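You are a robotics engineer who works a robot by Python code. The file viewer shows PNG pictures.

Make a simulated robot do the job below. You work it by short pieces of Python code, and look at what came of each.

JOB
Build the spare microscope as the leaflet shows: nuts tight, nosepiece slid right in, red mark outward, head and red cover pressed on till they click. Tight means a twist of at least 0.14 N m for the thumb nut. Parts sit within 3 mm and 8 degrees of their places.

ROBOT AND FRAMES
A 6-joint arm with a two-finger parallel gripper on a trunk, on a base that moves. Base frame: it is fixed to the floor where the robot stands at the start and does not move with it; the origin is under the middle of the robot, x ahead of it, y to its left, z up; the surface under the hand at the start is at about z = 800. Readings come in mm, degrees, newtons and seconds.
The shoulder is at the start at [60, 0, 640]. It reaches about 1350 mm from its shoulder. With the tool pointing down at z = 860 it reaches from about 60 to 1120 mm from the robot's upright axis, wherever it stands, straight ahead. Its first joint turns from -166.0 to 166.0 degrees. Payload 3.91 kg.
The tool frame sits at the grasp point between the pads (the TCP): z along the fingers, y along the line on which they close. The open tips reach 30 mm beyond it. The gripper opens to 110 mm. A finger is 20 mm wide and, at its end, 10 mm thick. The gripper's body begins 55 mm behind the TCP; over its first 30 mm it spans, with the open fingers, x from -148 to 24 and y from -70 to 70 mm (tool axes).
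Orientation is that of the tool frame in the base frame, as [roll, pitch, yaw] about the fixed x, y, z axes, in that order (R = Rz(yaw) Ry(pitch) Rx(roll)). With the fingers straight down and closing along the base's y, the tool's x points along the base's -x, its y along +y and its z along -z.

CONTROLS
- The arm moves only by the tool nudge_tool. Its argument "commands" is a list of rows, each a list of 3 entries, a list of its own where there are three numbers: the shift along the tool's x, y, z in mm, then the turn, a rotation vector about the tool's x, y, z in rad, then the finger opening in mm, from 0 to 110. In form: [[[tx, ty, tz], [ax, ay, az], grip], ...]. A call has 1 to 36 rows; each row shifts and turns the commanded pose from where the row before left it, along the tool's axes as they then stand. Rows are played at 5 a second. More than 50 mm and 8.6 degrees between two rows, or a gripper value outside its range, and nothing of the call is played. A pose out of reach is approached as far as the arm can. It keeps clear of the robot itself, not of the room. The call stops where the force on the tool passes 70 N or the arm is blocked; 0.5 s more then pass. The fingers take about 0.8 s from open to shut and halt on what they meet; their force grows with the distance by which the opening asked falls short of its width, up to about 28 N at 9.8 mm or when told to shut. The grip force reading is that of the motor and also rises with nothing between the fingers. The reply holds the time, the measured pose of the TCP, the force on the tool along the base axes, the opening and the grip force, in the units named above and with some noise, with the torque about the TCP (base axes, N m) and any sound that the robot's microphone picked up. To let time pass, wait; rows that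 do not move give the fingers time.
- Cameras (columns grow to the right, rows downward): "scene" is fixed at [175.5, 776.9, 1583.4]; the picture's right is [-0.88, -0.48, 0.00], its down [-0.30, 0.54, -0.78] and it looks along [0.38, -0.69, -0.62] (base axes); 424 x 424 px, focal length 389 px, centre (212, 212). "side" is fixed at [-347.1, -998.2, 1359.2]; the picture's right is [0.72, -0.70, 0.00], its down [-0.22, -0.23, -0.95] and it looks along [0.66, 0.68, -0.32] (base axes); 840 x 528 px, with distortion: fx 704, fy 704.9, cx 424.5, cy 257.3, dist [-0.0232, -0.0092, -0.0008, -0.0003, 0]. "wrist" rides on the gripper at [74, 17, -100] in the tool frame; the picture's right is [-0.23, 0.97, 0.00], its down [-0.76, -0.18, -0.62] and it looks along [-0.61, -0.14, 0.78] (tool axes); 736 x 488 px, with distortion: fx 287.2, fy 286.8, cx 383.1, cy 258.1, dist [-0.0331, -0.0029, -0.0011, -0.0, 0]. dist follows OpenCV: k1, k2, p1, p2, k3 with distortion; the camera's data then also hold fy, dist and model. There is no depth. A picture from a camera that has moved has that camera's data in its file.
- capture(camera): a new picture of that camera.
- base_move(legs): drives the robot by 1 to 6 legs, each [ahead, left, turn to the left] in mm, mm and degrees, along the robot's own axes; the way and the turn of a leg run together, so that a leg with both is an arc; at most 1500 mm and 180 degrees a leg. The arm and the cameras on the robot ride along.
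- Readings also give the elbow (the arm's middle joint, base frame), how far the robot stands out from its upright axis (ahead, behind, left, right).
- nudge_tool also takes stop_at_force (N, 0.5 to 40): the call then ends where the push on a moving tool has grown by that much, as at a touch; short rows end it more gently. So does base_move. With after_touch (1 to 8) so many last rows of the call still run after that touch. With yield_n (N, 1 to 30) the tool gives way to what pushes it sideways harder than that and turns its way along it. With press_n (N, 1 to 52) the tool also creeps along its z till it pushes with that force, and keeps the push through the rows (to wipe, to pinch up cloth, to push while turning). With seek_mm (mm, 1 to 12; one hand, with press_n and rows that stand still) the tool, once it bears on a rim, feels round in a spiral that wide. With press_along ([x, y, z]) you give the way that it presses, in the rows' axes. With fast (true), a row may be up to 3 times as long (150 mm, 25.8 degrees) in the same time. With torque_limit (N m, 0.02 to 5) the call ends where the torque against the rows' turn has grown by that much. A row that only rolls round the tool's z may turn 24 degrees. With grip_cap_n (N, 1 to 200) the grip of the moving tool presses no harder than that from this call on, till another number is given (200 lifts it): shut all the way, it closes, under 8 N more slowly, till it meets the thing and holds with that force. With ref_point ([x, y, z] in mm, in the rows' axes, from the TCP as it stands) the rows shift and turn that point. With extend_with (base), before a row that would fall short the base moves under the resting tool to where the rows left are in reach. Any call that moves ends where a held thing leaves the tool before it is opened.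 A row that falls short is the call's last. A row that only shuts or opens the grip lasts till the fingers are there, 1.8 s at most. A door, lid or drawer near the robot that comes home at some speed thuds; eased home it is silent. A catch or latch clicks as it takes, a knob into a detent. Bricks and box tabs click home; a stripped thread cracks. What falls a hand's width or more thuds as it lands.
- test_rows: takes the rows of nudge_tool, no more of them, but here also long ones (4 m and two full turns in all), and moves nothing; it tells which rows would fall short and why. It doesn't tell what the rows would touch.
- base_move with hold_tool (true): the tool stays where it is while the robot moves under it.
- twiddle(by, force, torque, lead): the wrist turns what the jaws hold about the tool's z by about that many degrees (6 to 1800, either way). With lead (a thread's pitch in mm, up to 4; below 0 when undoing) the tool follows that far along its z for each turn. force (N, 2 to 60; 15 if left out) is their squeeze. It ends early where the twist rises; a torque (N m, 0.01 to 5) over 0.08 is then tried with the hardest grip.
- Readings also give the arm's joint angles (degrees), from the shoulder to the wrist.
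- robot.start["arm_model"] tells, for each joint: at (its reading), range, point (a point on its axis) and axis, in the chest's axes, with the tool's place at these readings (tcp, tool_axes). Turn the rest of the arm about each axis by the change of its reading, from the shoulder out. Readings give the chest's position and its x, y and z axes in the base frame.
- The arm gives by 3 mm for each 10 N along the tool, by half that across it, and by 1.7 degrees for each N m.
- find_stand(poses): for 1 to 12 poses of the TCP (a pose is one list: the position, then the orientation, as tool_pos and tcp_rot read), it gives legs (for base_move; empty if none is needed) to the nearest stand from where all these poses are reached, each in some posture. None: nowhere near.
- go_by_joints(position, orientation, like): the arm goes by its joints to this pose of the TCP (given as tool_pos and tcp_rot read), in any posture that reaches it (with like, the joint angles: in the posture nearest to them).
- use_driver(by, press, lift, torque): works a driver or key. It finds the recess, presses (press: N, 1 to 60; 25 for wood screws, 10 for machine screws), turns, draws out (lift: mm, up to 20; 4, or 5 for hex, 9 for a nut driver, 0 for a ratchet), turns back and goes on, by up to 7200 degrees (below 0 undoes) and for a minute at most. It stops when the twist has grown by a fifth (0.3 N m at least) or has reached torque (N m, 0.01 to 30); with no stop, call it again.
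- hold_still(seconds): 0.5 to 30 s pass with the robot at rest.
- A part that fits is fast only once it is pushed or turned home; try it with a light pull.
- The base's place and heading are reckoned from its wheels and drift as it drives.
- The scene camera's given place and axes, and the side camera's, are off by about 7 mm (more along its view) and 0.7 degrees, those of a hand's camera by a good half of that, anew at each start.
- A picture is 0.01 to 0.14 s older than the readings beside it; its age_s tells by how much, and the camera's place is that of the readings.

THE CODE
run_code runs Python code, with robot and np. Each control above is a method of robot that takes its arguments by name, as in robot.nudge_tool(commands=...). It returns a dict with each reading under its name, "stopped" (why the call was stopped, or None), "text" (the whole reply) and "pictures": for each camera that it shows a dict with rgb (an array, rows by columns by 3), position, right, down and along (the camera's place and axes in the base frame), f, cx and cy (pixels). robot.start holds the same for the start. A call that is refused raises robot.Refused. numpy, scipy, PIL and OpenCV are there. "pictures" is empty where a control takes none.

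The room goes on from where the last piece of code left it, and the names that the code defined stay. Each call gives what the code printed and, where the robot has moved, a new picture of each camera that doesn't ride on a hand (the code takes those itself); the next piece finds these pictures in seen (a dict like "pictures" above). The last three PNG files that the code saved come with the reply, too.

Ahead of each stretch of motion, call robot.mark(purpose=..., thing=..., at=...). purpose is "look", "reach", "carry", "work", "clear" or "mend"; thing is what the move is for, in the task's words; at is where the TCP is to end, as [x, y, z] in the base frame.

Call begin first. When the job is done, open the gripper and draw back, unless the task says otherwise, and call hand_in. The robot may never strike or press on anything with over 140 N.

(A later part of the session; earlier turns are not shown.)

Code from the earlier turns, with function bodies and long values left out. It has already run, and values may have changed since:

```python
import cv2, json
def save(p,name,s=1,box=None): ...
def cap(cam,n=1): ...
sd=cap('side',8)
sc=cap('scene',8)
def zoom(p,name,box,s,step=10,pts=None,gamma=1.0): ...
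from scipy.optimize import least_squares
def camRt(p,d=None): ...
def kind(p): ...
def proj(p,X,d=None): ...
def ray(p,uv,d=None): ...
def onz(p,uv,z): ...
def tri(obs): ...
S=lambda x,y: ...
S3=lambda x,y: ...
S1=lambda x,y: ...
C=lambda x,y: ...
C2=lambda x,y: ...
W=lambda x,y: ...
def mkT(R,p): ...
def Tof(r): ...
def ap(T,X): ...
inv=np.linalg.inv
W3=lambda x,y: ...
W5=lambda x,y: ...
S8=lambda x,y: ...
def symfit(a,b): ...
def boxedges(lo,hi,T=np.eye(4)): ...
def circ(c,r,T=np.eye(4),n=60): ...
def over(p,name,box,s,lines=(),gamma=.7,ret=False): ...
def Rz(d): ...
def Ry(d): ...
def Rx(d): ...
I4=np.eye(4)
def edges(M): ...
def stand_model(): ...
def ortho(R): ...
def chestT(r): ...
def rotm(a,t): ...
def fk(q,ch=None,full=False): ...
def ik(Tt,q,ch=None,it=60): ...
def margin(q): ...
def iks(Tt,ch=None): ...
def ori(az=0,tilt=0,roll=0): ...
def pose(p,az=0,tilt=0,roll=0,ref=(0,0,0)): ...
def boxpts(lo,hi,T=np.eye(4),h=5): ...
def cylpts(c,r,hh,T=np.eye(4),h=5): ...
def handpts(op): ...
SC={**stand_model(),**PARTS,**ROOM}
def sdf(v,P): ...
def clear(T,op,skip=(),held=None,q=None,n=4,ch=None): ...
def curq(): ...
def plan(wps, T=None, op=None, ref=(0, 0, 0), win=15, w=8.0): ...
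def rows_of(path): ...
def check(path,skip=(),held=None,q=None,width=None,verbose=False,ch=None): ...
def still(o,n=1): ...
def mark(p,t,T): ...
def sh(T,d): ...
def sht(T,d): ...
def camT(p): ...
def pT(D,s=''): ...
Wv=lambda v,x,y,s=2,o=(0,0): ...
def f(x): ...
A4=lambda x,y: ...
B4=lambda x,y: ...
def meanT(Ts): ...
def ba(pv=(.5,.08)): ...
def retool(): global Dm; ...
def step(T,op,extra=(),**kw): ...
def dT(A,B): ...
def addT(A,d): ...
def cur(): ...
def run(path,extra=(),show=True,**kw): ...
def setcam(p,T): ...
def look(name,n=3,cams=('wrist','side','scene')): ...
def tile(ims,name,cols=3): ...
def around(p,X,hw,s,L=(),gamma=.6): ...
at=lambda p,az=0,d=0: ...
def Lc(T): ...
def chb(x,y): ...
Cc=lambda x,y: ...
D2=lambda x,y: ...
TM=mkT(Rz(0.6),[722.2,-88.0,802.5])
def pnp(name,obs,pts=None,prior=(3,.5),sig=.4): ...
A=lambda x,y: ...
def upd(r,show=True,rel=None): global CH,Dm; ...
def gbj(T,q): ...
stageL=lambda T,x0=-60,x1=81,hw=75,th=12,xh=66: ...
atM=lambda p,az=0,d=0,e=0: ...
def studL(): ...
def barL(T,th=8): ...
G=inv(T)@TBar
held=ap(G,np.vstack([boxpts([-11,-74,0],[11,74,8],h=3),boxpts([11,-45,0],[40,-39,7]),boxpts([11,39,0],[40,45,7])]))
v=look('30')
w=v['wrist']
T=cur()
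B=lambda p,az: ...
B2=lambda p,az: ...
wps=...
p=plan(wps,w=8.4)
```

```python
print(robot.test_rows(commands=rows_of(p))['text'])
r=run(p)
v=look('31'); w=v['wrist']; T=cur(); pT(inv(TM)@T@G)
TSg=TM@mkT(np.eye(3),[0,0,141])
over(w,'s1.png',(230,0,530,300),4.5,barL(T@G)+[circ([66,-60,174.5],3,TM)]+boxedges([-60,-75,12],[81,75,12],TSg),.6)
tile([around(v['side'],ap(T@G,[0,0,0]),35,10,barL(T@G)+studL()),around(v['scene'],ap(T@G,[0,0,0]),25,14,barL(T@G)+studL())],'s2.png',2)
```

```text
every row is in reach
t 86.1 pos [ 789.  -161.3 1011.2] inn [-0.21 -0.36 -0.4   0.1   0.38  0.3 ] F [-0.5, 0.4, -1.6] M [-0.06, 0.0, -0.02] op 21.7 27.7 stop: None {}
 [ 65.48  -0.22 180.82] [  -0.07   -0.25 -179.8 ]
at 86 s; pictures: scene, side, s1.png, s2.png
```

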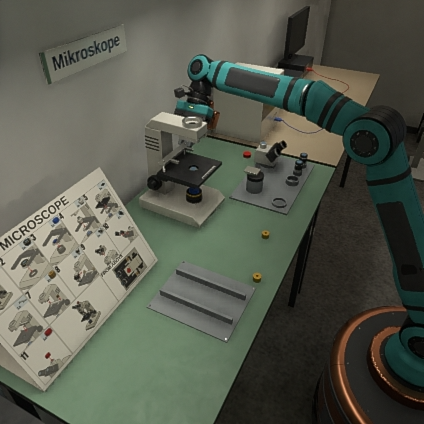

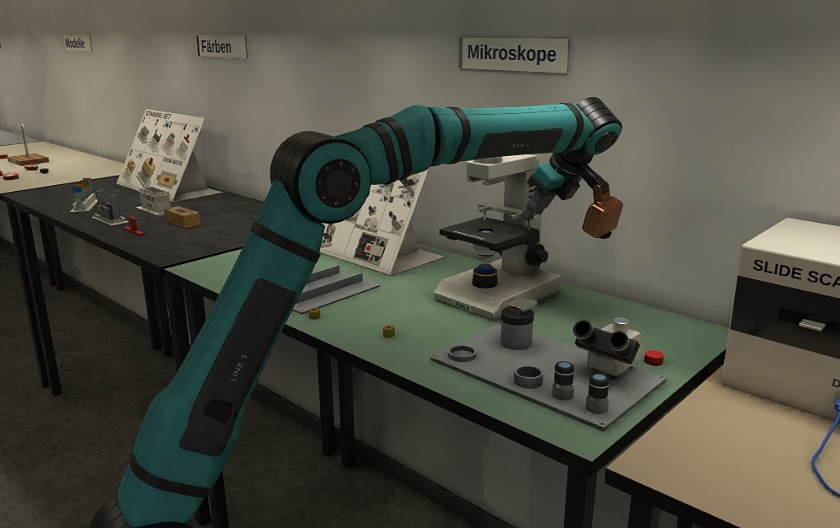

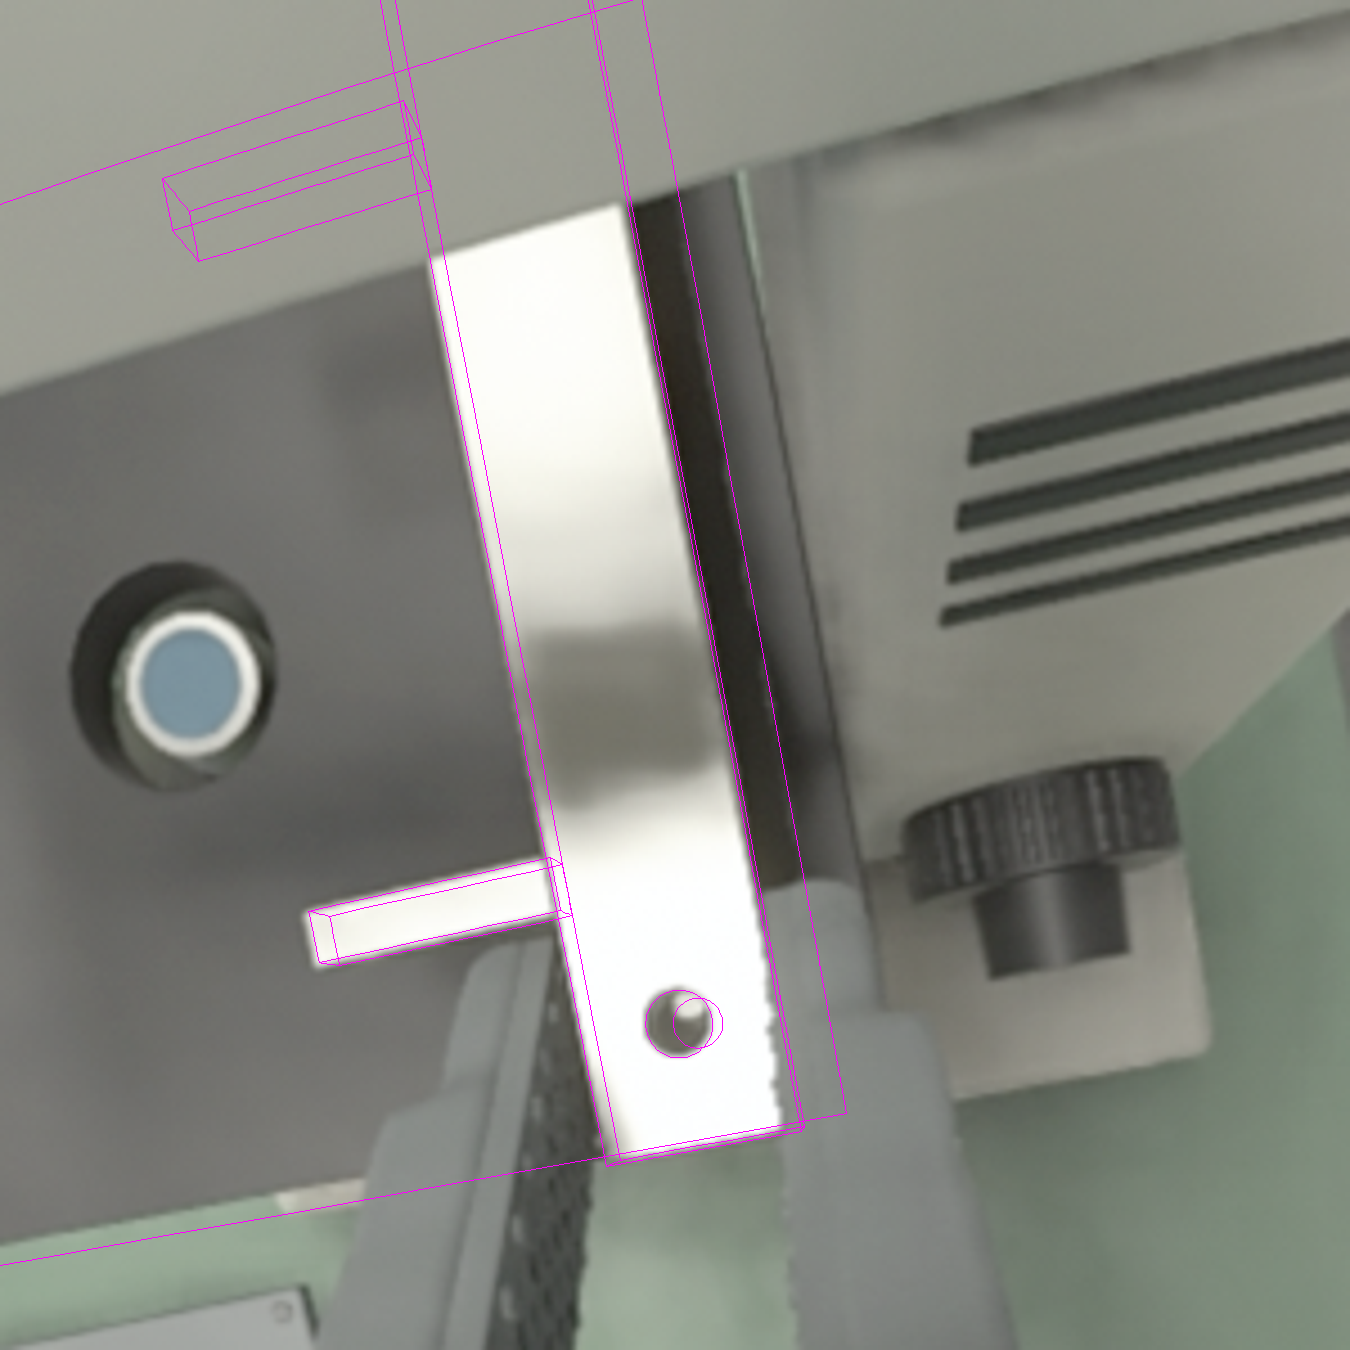

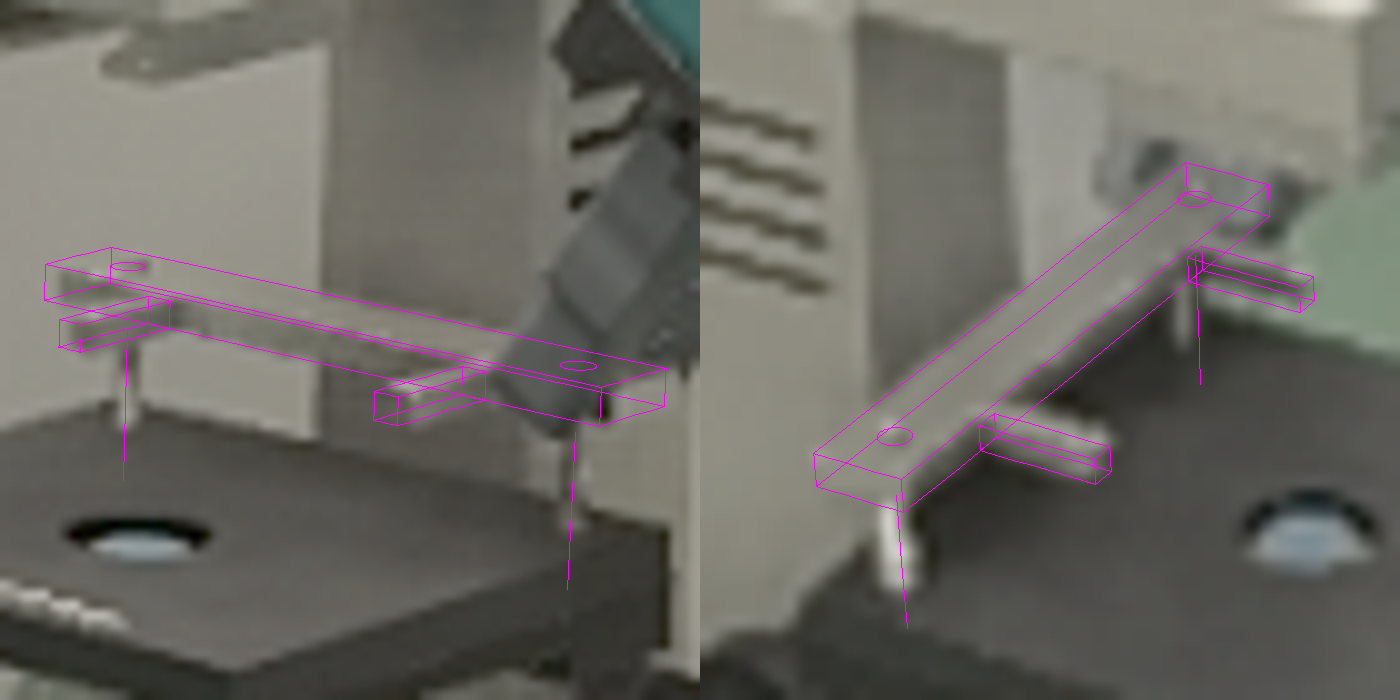

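```python
from scipy.ndimage import map_coordinates, gaussian_filter1d
def edgepts(p,X,rng=3,thr=2,pol=0):
    uv=proj(p,X); t=np.gradient(uv,axis=0); t/=np.linalg.norm(t,axis=1,keepdims=True); n=np.c_[-t[:,1],t[:,0]]
    s=np.arange(-rng-1,rng+1.01,.1); P=uv[:,None,:]+s[None,:,None]*n[:,None,:]-.5
    I=np.stack([map_coordinates(p['rgb'][...,c].astype(float),[P[...,1],P[...,0]],order=3,mode='nearest') for c in range(3)],-1)
    g=gaussian_filter1d(I,5,axis=1,order=1)*10
    m=np.linalg.norm(g,axis=2)/1.73 if pol==0 else pol*g.mean(2)
    m[:,:10]=0;m[:,-10:]=0; i=m.argmax(1); ok=(m.max(1)>thr)&(i>10)&(i<len(s)-11)
    return uv+s[i][:,None]*n,n,ok
def seg(a,b,T=I4,n=30): return ap(T,np.linspace(a,b,n))
def linefit(p,a,b,Tf,rng=3,pol=0):
    e,n,ok=edgepts(p,seg(a,b,Tf,40),rng,pol=pol); t,vv=ray(p,e[ok]); t=ap(inv(Tf),t); vv=vv@Tf[:3,:3]
    X=t+vv*((a[2]-t[2])/vv[:,2])[:,None]; k=0 if a[0]==b[0] else 1
    r=least_squares(lambda c:X[:,k]-c[0]-c[1]*X[:,1-k],[a[k],0],loss='soft_l1',f_scale=.15); print('n',ok.sum(),'off %.2f slope(deg) %.2f rms %.2f'%(r.x[0],np.degrees(r.x[1]),np.std(r.fun)))
linefit(w,[80.5,-35,153],[80.5,50,153],TM,2.5)
linefit(w,[-40,-72.5,153],[15,-72.5,153],TM,3)
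linefit(w,[11,-25,8],[11,35,8],T@G,2.5)
linefit(w,[-11,-25,8],[-11,42,8],T@G,2.5)
e,n,ok=edgepts(w,circ([0,2.5,153],15.3,TM),3); X=ap(inv(TM),onz(w,e[ok],955.5)); print(least_squares(lambda c:np.hypot(X[:,0]-c[0],X[:,1]-c[1])-c[2],[0,2,15],loss='soft_l1',f_scale=.2).x)
over(w,'s1.png',(365,212,395,242),25,[circ([0,60,8],3.7,T@G),circ([0,60,0],3.7,T@G),circ([65.7,-57.3,174.5],3,TM)],1)
```

```text
n 40 off 80.56 slope(deg) -0.51 rms 0.39
n 38 off -71.87 slope(deg) 0.24 rms 0.07
n 40 off 11.10 slope(deg) -0.07 rms 0.08
n 40 off -10.41 slope(deg) -0.50 rms 0.23
[-1.8   3.55 15.99]
at 86 s; pictures: s1.png
```

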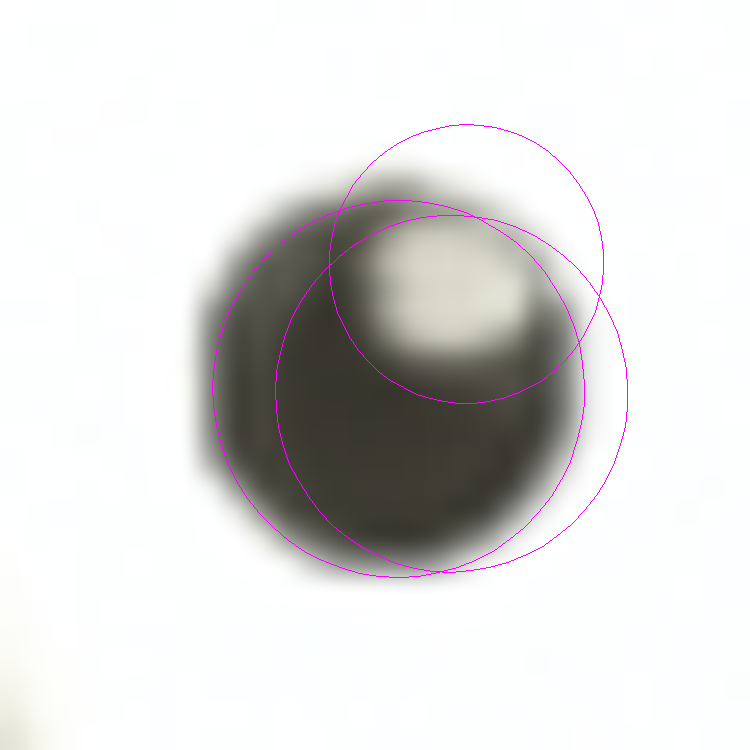

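```python
X=np.array([65.6,2.8,0])
p=plan([(atM(X+[0,0,178.5],180.25),0,2.5)],win=3)
r=run(p)
v=look('32',cams=('wrist',)); w=v['wrist']; T=cur(); pT(inv(TM)@T@G)
over(w,'s1.png',(365,212,395,242),25,[circ([0,60,8],3.7,T@G),circ([0,60,0],3.7,T@G),circ([0,60,-4],2.3,T@G)],1)
linefit(w,[-40,-72.5,153],[15,-72.5,153],TM,3)
```

```text
t 86.9 pos [ 788.4 -157.8 1008.2] inn [-1.47  1.   -1.71  0.07 -0.32 -0.03] F [0.6, 0.1, -2.2] M [-0.02, 0.05, -0.02] op 21.7 27.6 stop: None {}
 [ 65.05   3.26 177.79] [  -0.03    0.14 -179.76]
n 38 off -72.36 slope(deg) 0.24 rms 0.27
at 87 s; pictures: scene, side, s1.png
```

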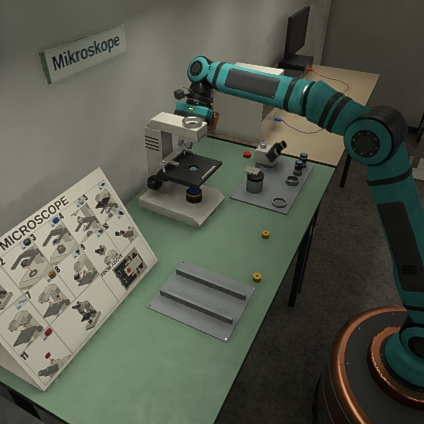

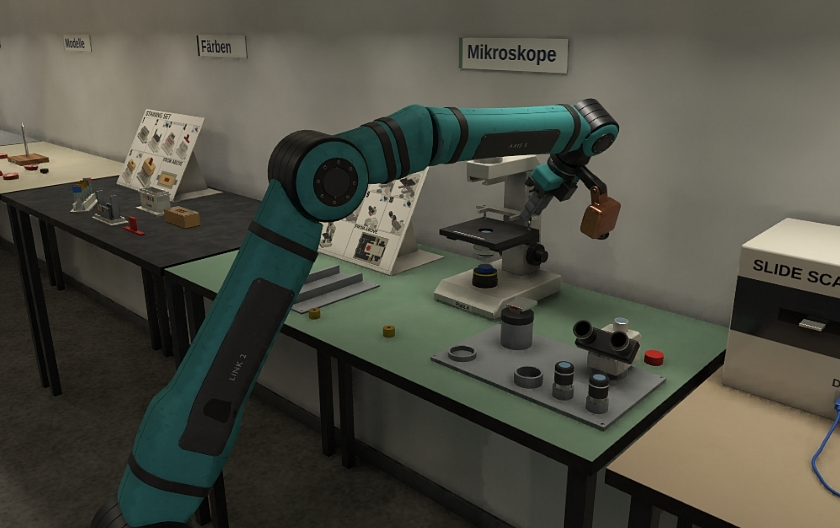

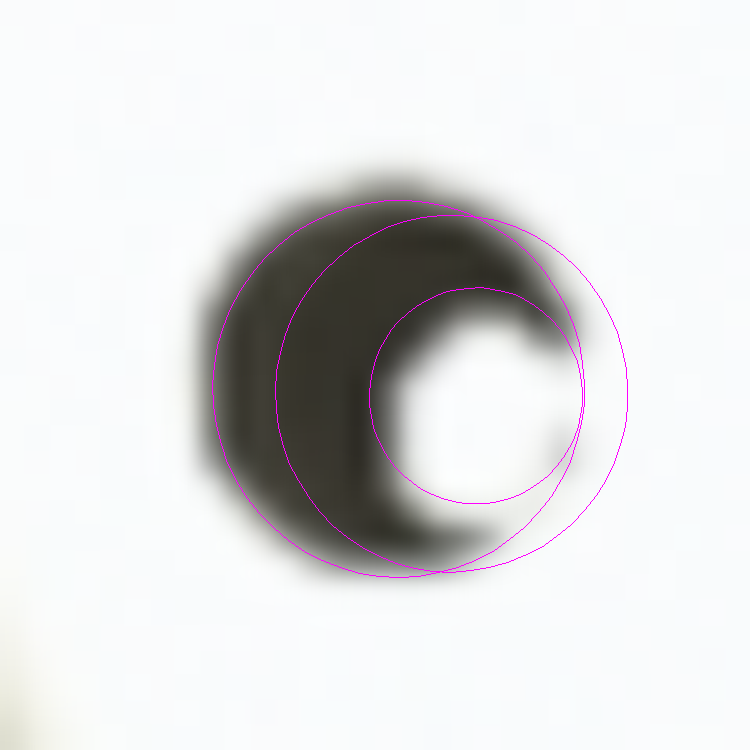

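```python
T=cur(); T2=sh(T,[.45,-.65,-1.5])
p=plan([(T2,0,2),(sh(T2,[0,0,-7]),0,2),(sh(T2,[0,0,-24]),0,3.5)],win=3)
r=run(p,stop_at_force=3)
v=look('33'); w=v['wrist']; T=cur(); pT(inv(TM)@T@G)
over(w,'s1.png',(230,0,530,300),3,barL(T@G),.6)
tile([around(v['side'],ap(T@G,[0,0,0]),35,10),around(v['scene'],ap(T@G,[0,0,0]),25,14)],'s2.png',2)
```

```text
t 88.5 pos [ 789.1 -157.8 1003.7] inn None F [-0.4, -0.1, -1.2] M [-0.1, 0.05, 0.02] op 21.7 28.3 stop: stopped in row 5: the force on the tool changed by as much as was asked; the commanded pose now lies on the row's line, as far along as the tool got {}
 [ 65.86   3.13 172.98] [   0.21    0.32 -179.79]
at 88 s; pictures: scene, side, s1.png, s2.png
```

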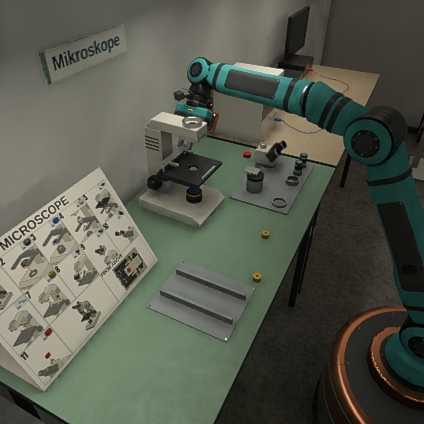

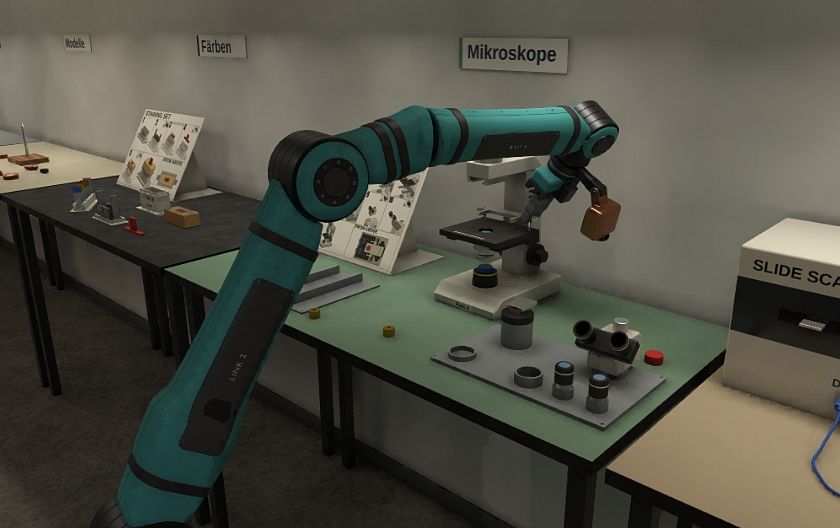

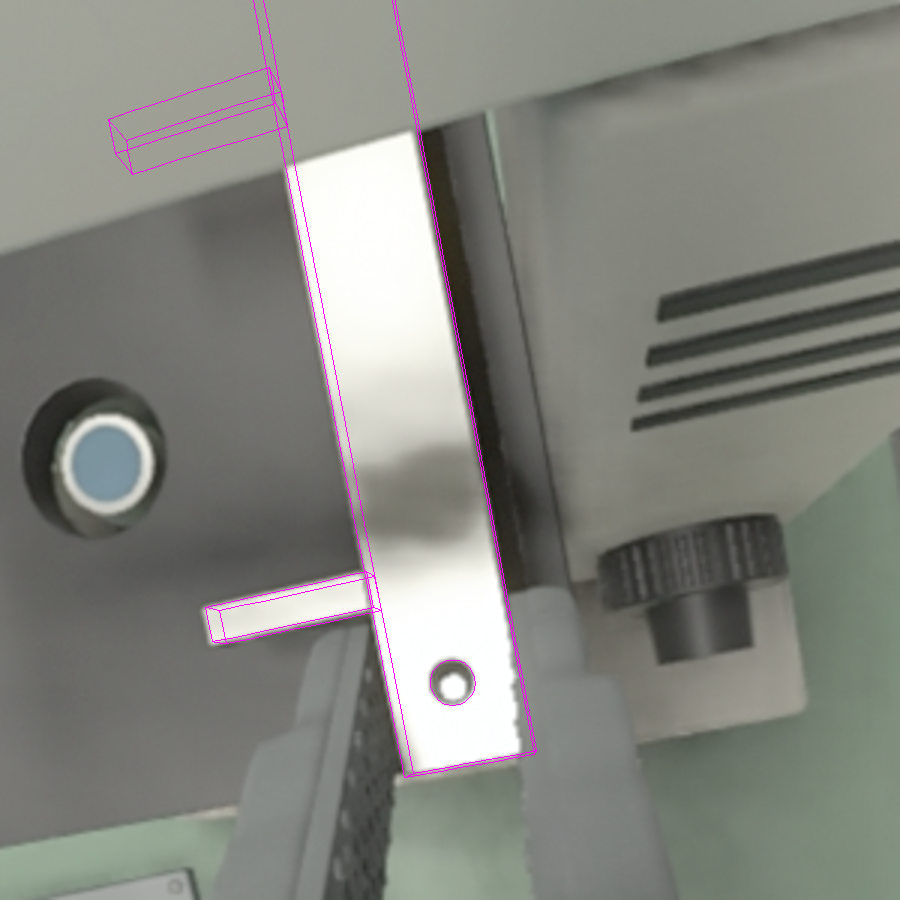

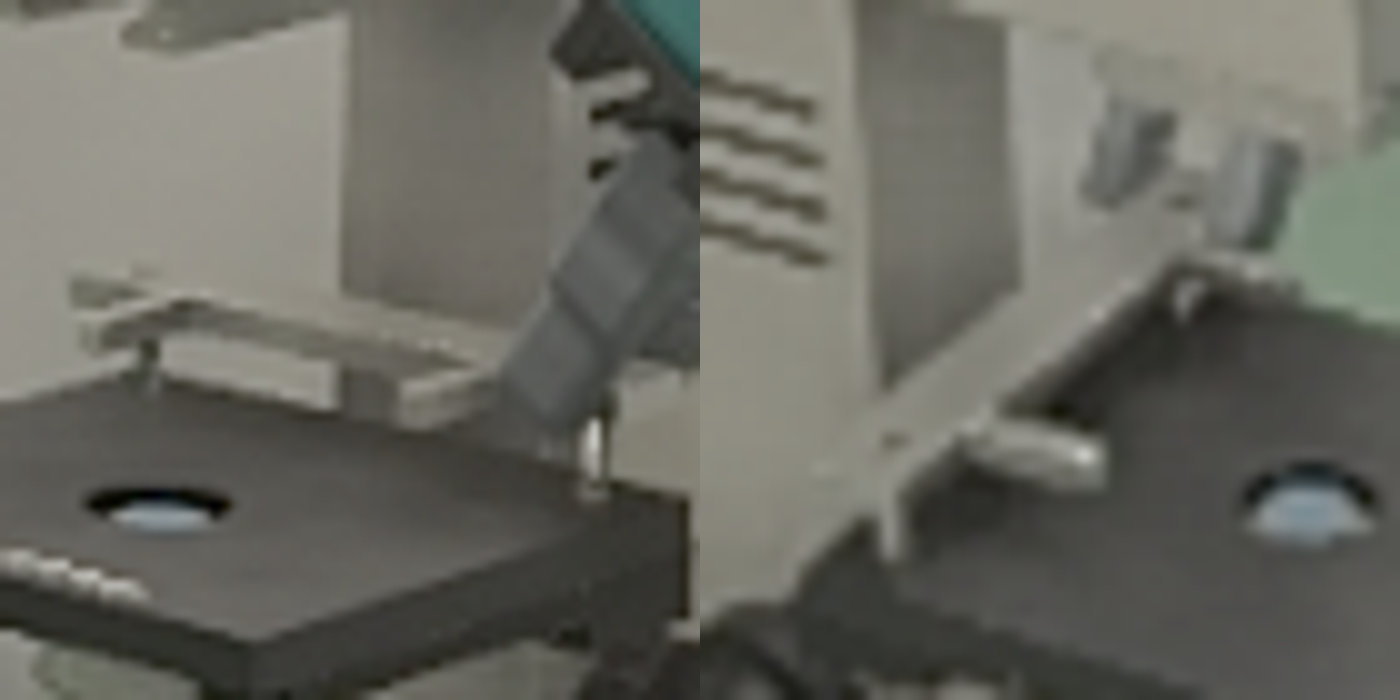

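```python
over(w,'s1.png',(365,212,395,242),25,[circ([0,60,8],3.7,T@G),circ([0,60,0],3.7,T@G),circ([0,60,0],2.3,T@G)],1)
Tb_=T@G@mkT(Rz(180),[0,0,0])
linefit(w,[14.5,-35,-20],[14.5,45,-20],Tb_,2.5)
linefit(w,[14.5,-35,-20],[14.5,45,-20],Tb_,2.5,1)
linefit(w,[-110,-75,-20],[-50,-75,-20],Tb_,3)
linefit(w,[-11,-35,8],[-11,25,8],Tb_,2.5)
linefit(w,[11,-35,8],[11,25,8],Tb_,2.5)
for pol in (1,-1): linefit(w,[25,-40,-32],[25,45,-32],Tb_,3,pol)
over(w,'s2.png',(100,0,560,330),3.3,[seg([14.5,-35,-20],[14.5,45,-20],Tb_),seg([25,-40,-32],[25,45,-32],Tb_),seg([-126,-75,-20],[-126,75,-20],Tb_)],.6)
```

```text
n 39 off 14.14 slope(deg) 0.05 rms 0.35
n 37 off 14.09 slope(deg) 0.13 rms 0.34
n 39 off -75.10 slope(deg) 0.00 rms 0.27
n 40 off -11.09 slope(deg) -0.06 rms 0.07
n 40 off 10.42 slope(deg) -0.58 rms 0.17
numpy/_core/_methods.py:222: RuntimeWarning: Degrees of freedom <= 0 for slice
  ret = _var(a, axis=axis, dtype=dtype, out=out, ddof=ddof,
numpy/_core/_methods.py:180: RuntimeWarning: invalid value encountered in divide
  arrmean = um.true_divide(arrmean, div, out=arrmean,
numpy/_core/_methods.py:214: RuntimeWarning: invalid value encountered in scalar divide
  ret = ret.dtype.type(ret / rcount)
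n 0 off 25.00 slope(deg) 0.00 rms nan
n 8 off 24.32 slope(deg) -0.47 rms 0.21
at 88 s; pictures: s1.png, s2.png
```

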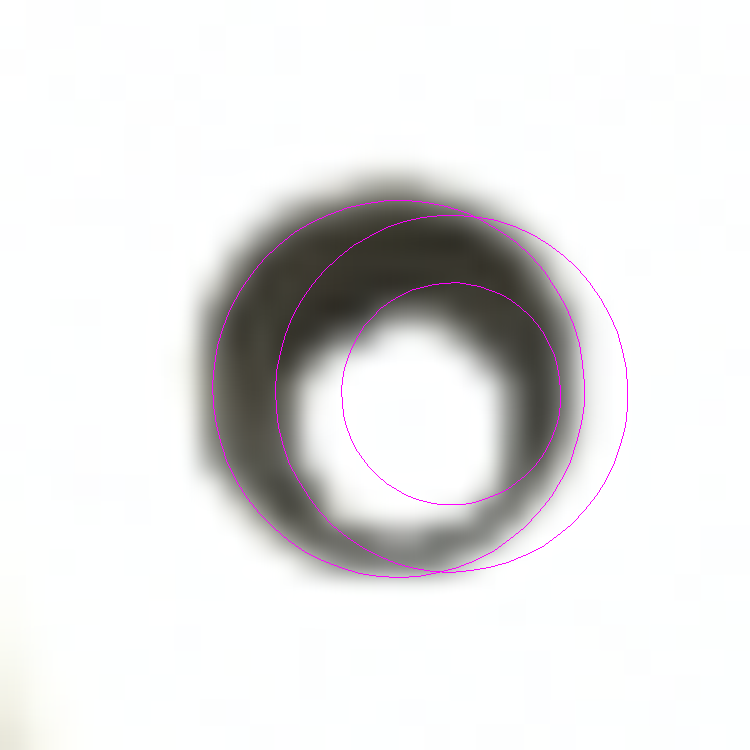

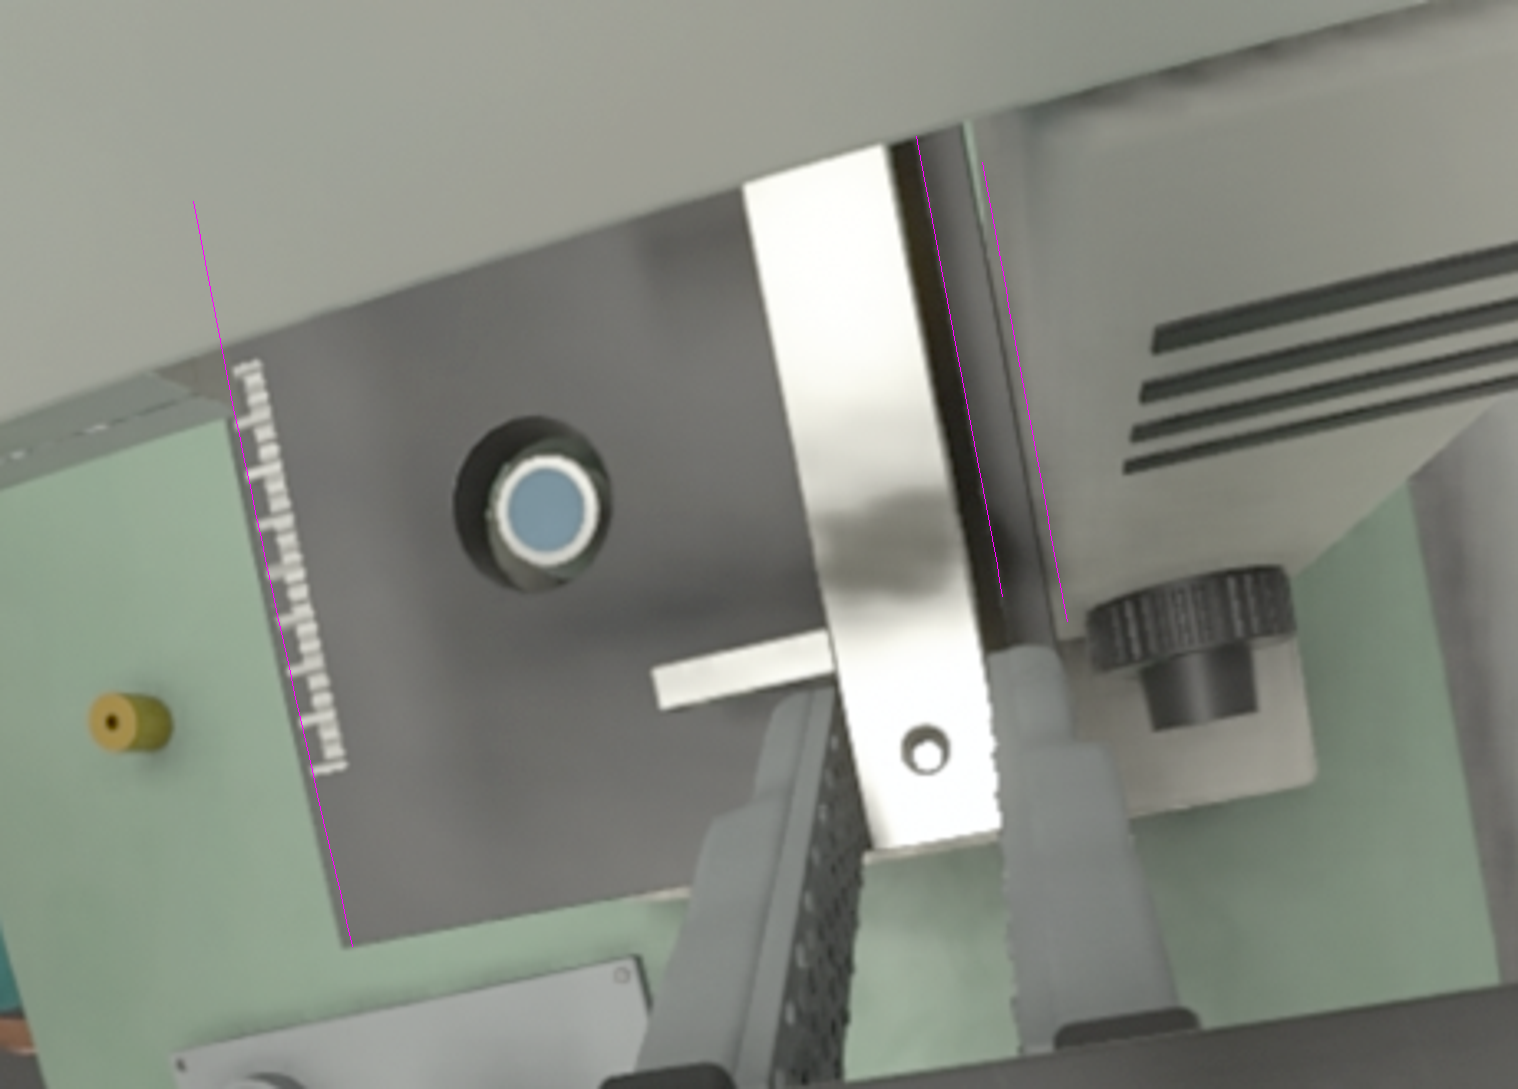

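```python
T=cur(); T2=sh(T,[-1.0,-.5,0.3])
p=plan([(T2,0,1.5),(sh(T2,[0,0,-5]),0,1.7),(sh(T2,[0,0,-22]),0,3.5)],win=1)
r=run(p,stop_at_force=4)
v=look('34'); w=v['wrist']; T=cur(); pT(inv(TM)@T@G)
tile([over(w,None,(230,0,530,300),2.3,barL(T@G),.6,True),over(w,None,(365,212,395,242),23,[circ([0,60,8],3.7,T@G),circ([0,60,0],2.3,T@G)],1,True),around(v['side'],ap(T@G,[0,0,0]),35,10),around(v['scene'],ap(T@G,[0,0,0]),25,14)],'s2.png',2)
```

```text
t 90.9 pos [ 786.9 -158.   988.7] inn None F [0.8, 0.8, -0.7] M [-0.02, 0.01, -0.09] op 21.7 28.1 stop: stopped in row 9: the force on the tool changed by as much as was asked; the commanded pose now lies on the row's line, as far along as the tool got {}
 [ 63.83   3.03 158.06] [   0.11    0.32 -179.86]
at 91 s; pictures: scene, side, s2.png
```

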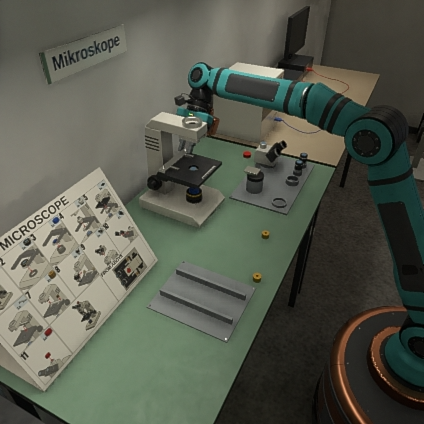

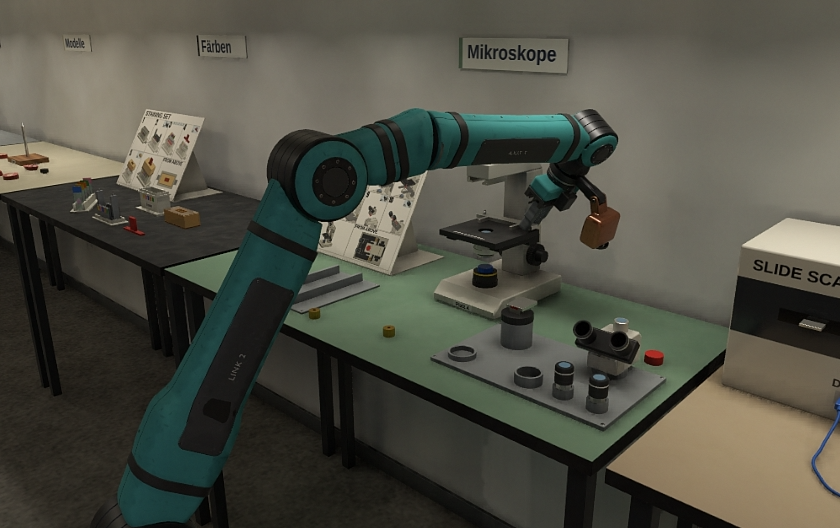

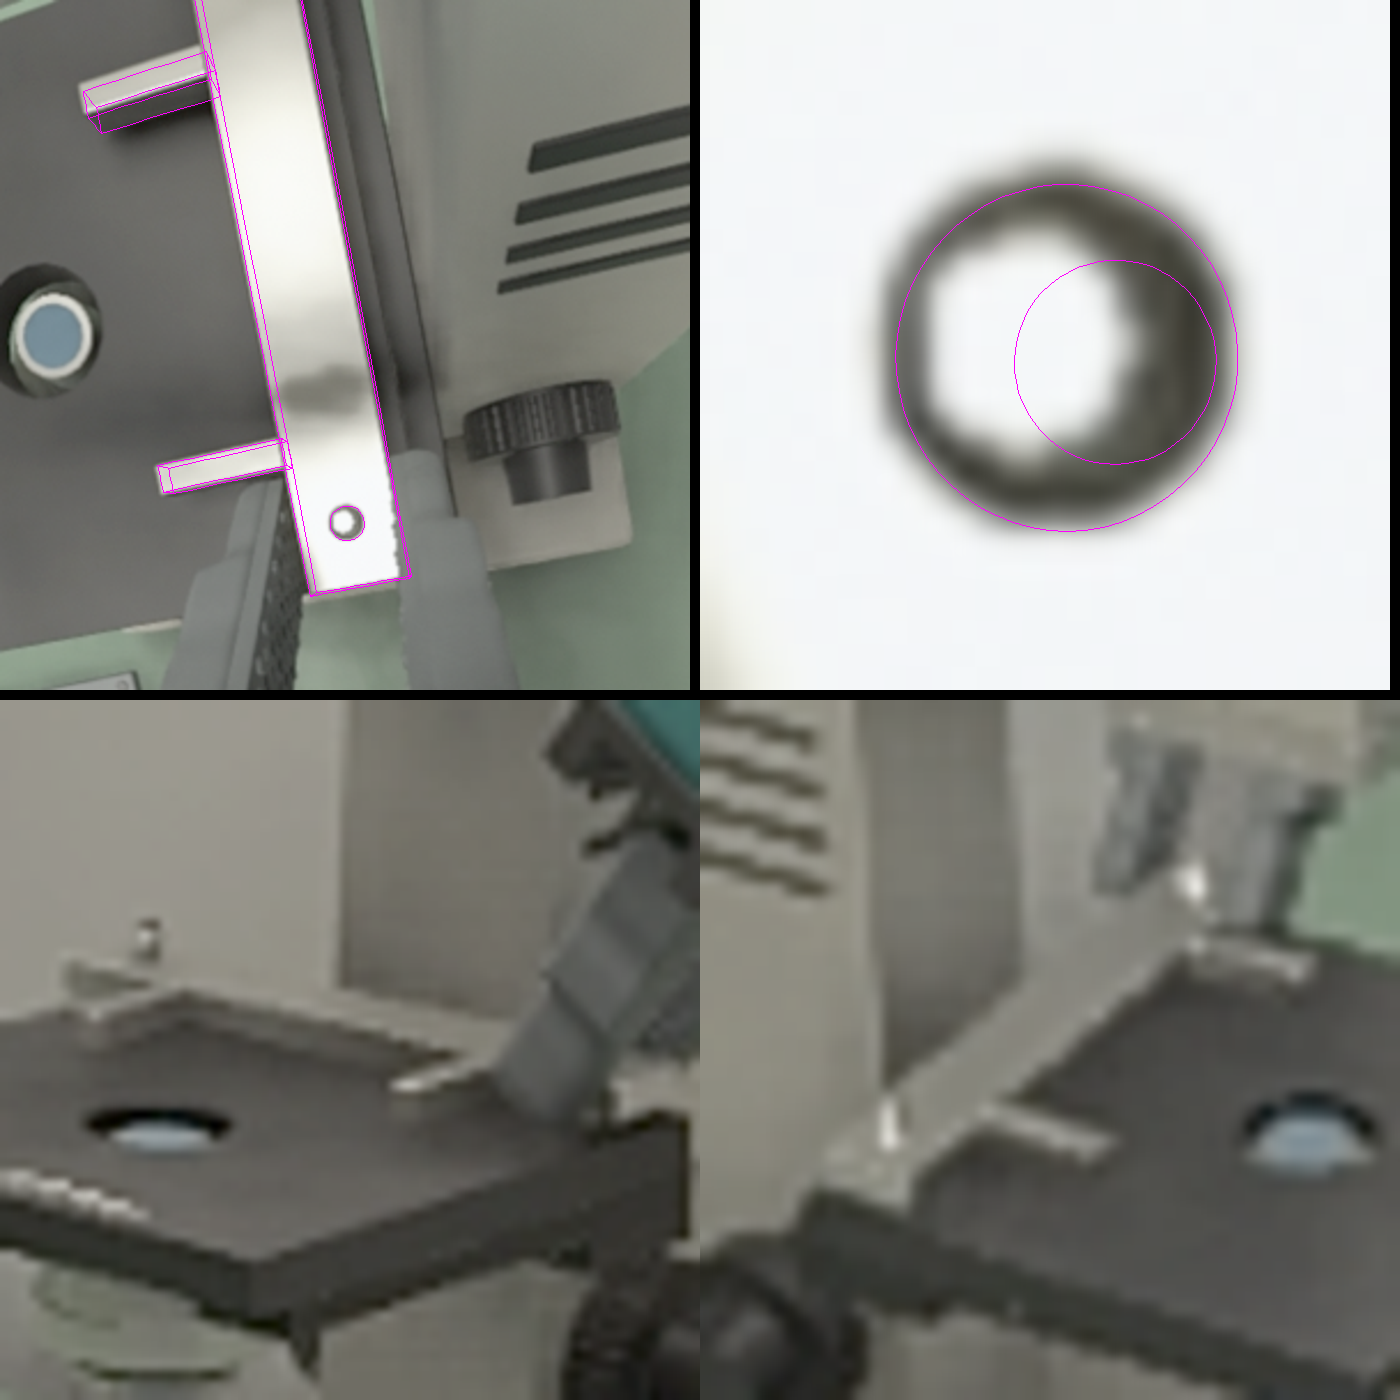

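```python
T=cur(); Tb=sh(T,[-25,-35,35])
mark('clear','clip bar',Tb)
SC['bar']=('b',[55,-74,153],[77,74,162],TM);SC['clipR']=('b',[26,-45,153],[55,-39,161],TM);SC['clipL']=('b',[26,39,153],[55,45,161],TM)
pa=[(T,0),(T,34)]+plan([(sh(T,[0,-22,22]),36,16),(Tb,36,25)],op=34,win=10)[1:]; q=check(pa,width=22)
r=run(pa)
v=look('35'); 
tile([over(v['wrist'],None,(230,0,580,300),2,barL(TM@mkT(Rz(180),[66,0,153])),.6,True),around(v['side'],ap(TM,[66,0,160]),35,10),around(v['scene'],ap(TM,[66,0,160]),25,14)],'s2.png',2)
for sy in (-60,60):
  for roll,th in ((0,62),(0,66),(0,70),(0,76)):
    s=''
    for az in np.arange(-20,121,10)*(-np.sign(sy)):
        cs=[]
        for z in (175,189):
            T=pose(ap(TM,[66,sy,z]),az,th,roll,[0,0,22]); qq=iks(T); cs+=clear(T,30,['studL','studR','bar','stage','clipL','clipR','forkB','forkL','forkR'],n=1,q=qq[0] if qq else None)
        s+=' %d:%d(%d)'%(az,min(cs)[0] if cs else 50,qq[0][5])
    print(sy,roll,th,s)
```

```text
rows 6 ikerr 0.0001 jointmargin 18 maxdq 1 qend [14. 24.  0. 67. 33. 97. 77.] [(-1.9, 0, 'fL', 'bar'), (1.9, 0, 'fR', 'bar'), (2.6, 0, 'fR', 'stage'), (2.7, 0, 'fL', 'stage'), (5.1, 0, 'fR', 'clipR'), (6.1, 0, 'fL', 'studR')]
t 93.0 pos [ 762.2 -193.7 1024.3] inn [ 0.44 -1.07  0.99  0.1   0.02 -0.1 ] F [-1.0, -0.4, -0.3] M [0.01, -0.01, -0.01] op 36.4 0.0 stop: None {}
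-60 0 62  -20:-14(23) -10:-6(13) 0:-5(10) 10:-3(17) 20:1(28) 30:8(39) 40:11(50) 50:17(60) 60:23(70) 70:25(80) 80:23(90) 90:19(99) 100:15(108) 110:12(117) 120:9(125)
-60 0 66  -20:-12(21) -10:-5(10) 0:0(5) 10:1(15) 20:5(27) 30:9(39) 40:15(50) 50:23(61) 60:29(71) 70:26(81) 80:23(90) 90:19(100) 100:15(109) 110:12(118) 120:6(127)
-60 0 70  -20:-6(21) -10:-4(9) 0:-3(3) 10:0(15) 20:5(27) 30:11(39) 40:20(50) 50:29(61) 60:29(72) 70:26(82) 80:23(91) 90:20(101) 100:16(110) 110:12(119) 120:3(128)
-60 0 76  -20:-4(24) -10:-4(13) 0:-4(10) 10:0(18) 20:6(29) 30:17(41) 40:27(52) 50:30(63) 60:30(73) 70:27(83) 80:24(93) 90:21(102) 100:16(111) 110:13(120) 120:0(129)
60 0 62  20:-13(19) 10:-5(11) 0:-5(12) -10:-3(21) -20:2(32) -30:14(43) -40:22(53) -50:27(64) -60:28(74) -70:25(83) -80:19(93) -90:-10(102) -100:-38(111) -110:-34(120) -120:-10(128)
60 0 66  20:-12(17) 10:-2(6) 0:0(8) -10:2(19) -20:7(31) -30:18(43) -40:27(54) -50:30(64) -60:28(74) -70:25(84) -80:13(94) -90:-17(103) -100:-48(112) -110:-44(121) -120:-19(130)
60 0 70  20:-6(17) 10:-3(5) 0:6(7) -10:9(19) -20:13(31) -30:23(43) -40:27(54) -50:30(65) -60:29(75) -70:26(85) -80:7(94) -90:-25(104) -100:-57(113) -110:-48(122) -120:-24(131)
60 0 76  20:-5(20) 10:-4(11) 0:5(12) -10:14(22) -20:22(33) -30:25(45) -40:28(56) -50:31(66) -60:29(76) -70:26(86) -80:-3(96) -90:-36(105) -100:-62(114) -110:-49(123) -120:-27(132)
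at 93 s; pictures: scene, side, s2.png
```

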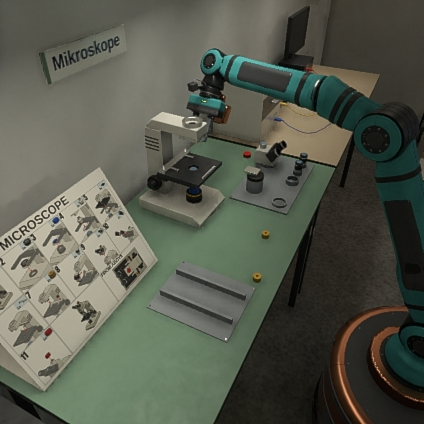

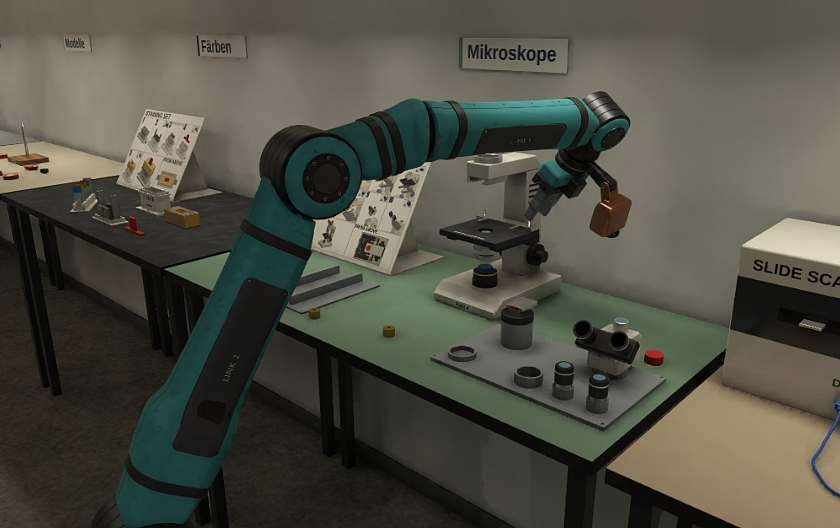

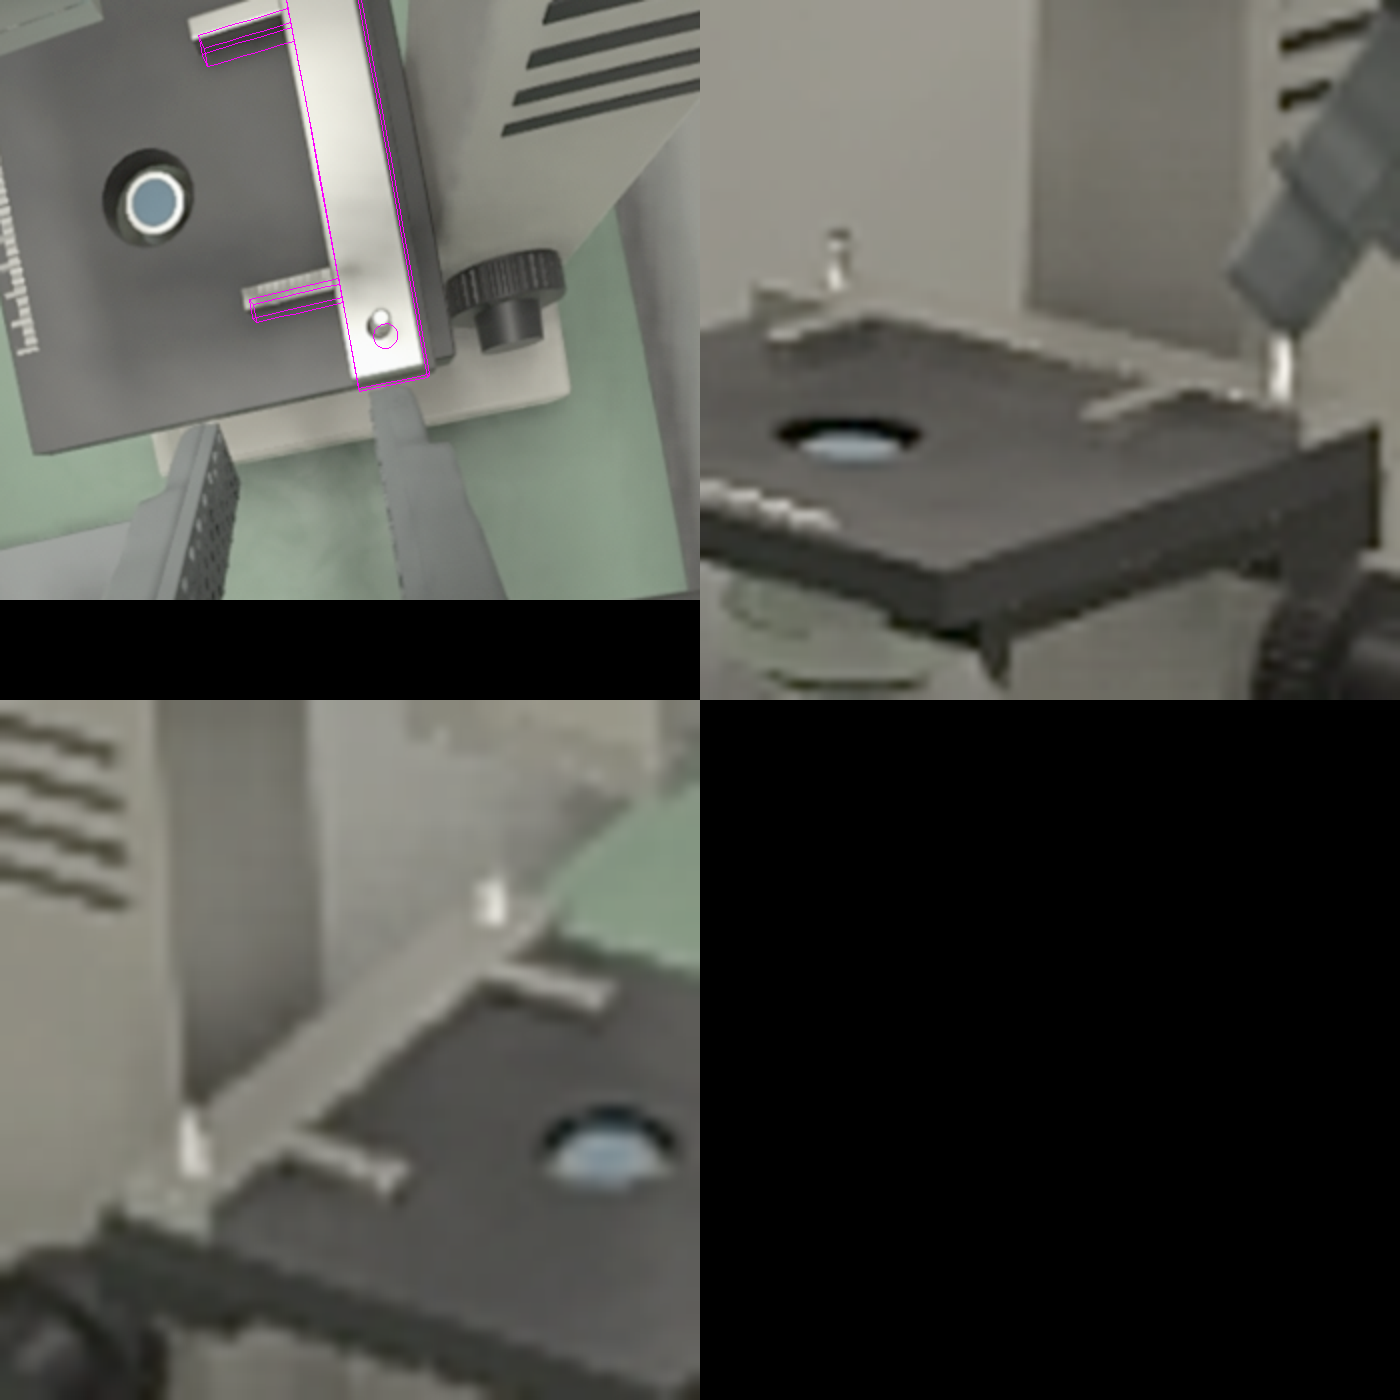

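```python
def shift_between(a,b,box):
    g=lambda p:cv2.cvtColor(p['rgb'],cv2.COLOR_RGB2GRAY)[box[1]:box[3],box[0]:box[2]].astype(np.float32)
    M=np.eye(2,3,dtype=np.float32); cc,M=cv2.findTransformECC(g(a),g(b),M,cv2.MOTION_TRANSLATION,(3,100,1e-6),None,1); return round(cc,3),M[:,2].round(2)
def standmoved(v): print('stand shift px',shift_between(sc,v['scene'],(136,195,185,225)),shift_between(sd,v['side'],(528,262,565,298)),shift_between(sd,v['side'],(430,292,500,322)))
standmoved(v)
NREF=np.array([-4,0,24.])
N1=np.array([465.1,-74.5,0])
for az in (10,20,30):
    Tp=pose(N1+[0,0,812],az,35,180,NREF); print(az,iks(Tp)[0].round(0),clear(Tp,34,['nut1'],n=5))
Tp=pose(N1+[0,0,812],20,35,180,NREF)
mark('reach','thumb nut',Tp)
p=plan([(pose([640,-200,985],80,35,180,NREF),36,40),(pose(N1+[10,-15,885],25,35,180,NREF),36,38),(sh(Tp,[0,0,40]),36,22),(sh(Tp,[0,0,28]),36,9)],ref=NREF); check(p)
```

```text
stand shift px (0.88, array([-0.18,  0.35], dtype=float32)) (0.846, array([-0.16,  0.04], dtype=float32)) (0.821, array([2.99, 1.3 ], dtype=float32))
10 [ -2. -16.   0. 134.  10.  27. 165.] [(1.6, 'fL', 'table'), (1.6, 'fR', 'table'), (19.3, 'box', 'table'), (63.8, 'body', 'table')]
20 [  1. -15.   0. 134.  24.  30. 142.] [(1.6, 'fL', 'table'), (1.6, 'fR', 'table'), (13.0, 'box', 'table'), (63.8, 'body', 'table')]
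30 [  4. -14.   0. 133.  33.  35. 123.] [(1.6, 'fL', 'table'), (1.6, 'fR', 'table'), (4.8, 'box', 'table'), (63.8, 'body', 'table')]
rows 15 ikerr 0.0001 jointmargin 16 maxdq 11 qend [  1. -16.   0. 131.  22.  33. 144.] [(17.5, 15, 'fR', 'nut1'), (17.7, 15, 'fL', 'nut1'), (28.2, 5, 'fL', 'stage'), (29.6, 15, 'fL', 'table'), (29.6, 15, 'fR', 'table'), (33.4, 0, 'fL', 'studR')]
at 93 s; pictures: none, as the robot has not moved
```

```python
Ls=edges({k:SC[k] for k in('base','arm')})
tile([over(q,None,(132,108,228,230),6,Ls,ret=True) for q in (sc,v['scene'])]+[over(q,None,(430,205,565,325),4.2,Ls,ret=True) for q in (sd,v['side'])],'s1.png',2)
```

```text
at 93 s; pictures: s1.png
```

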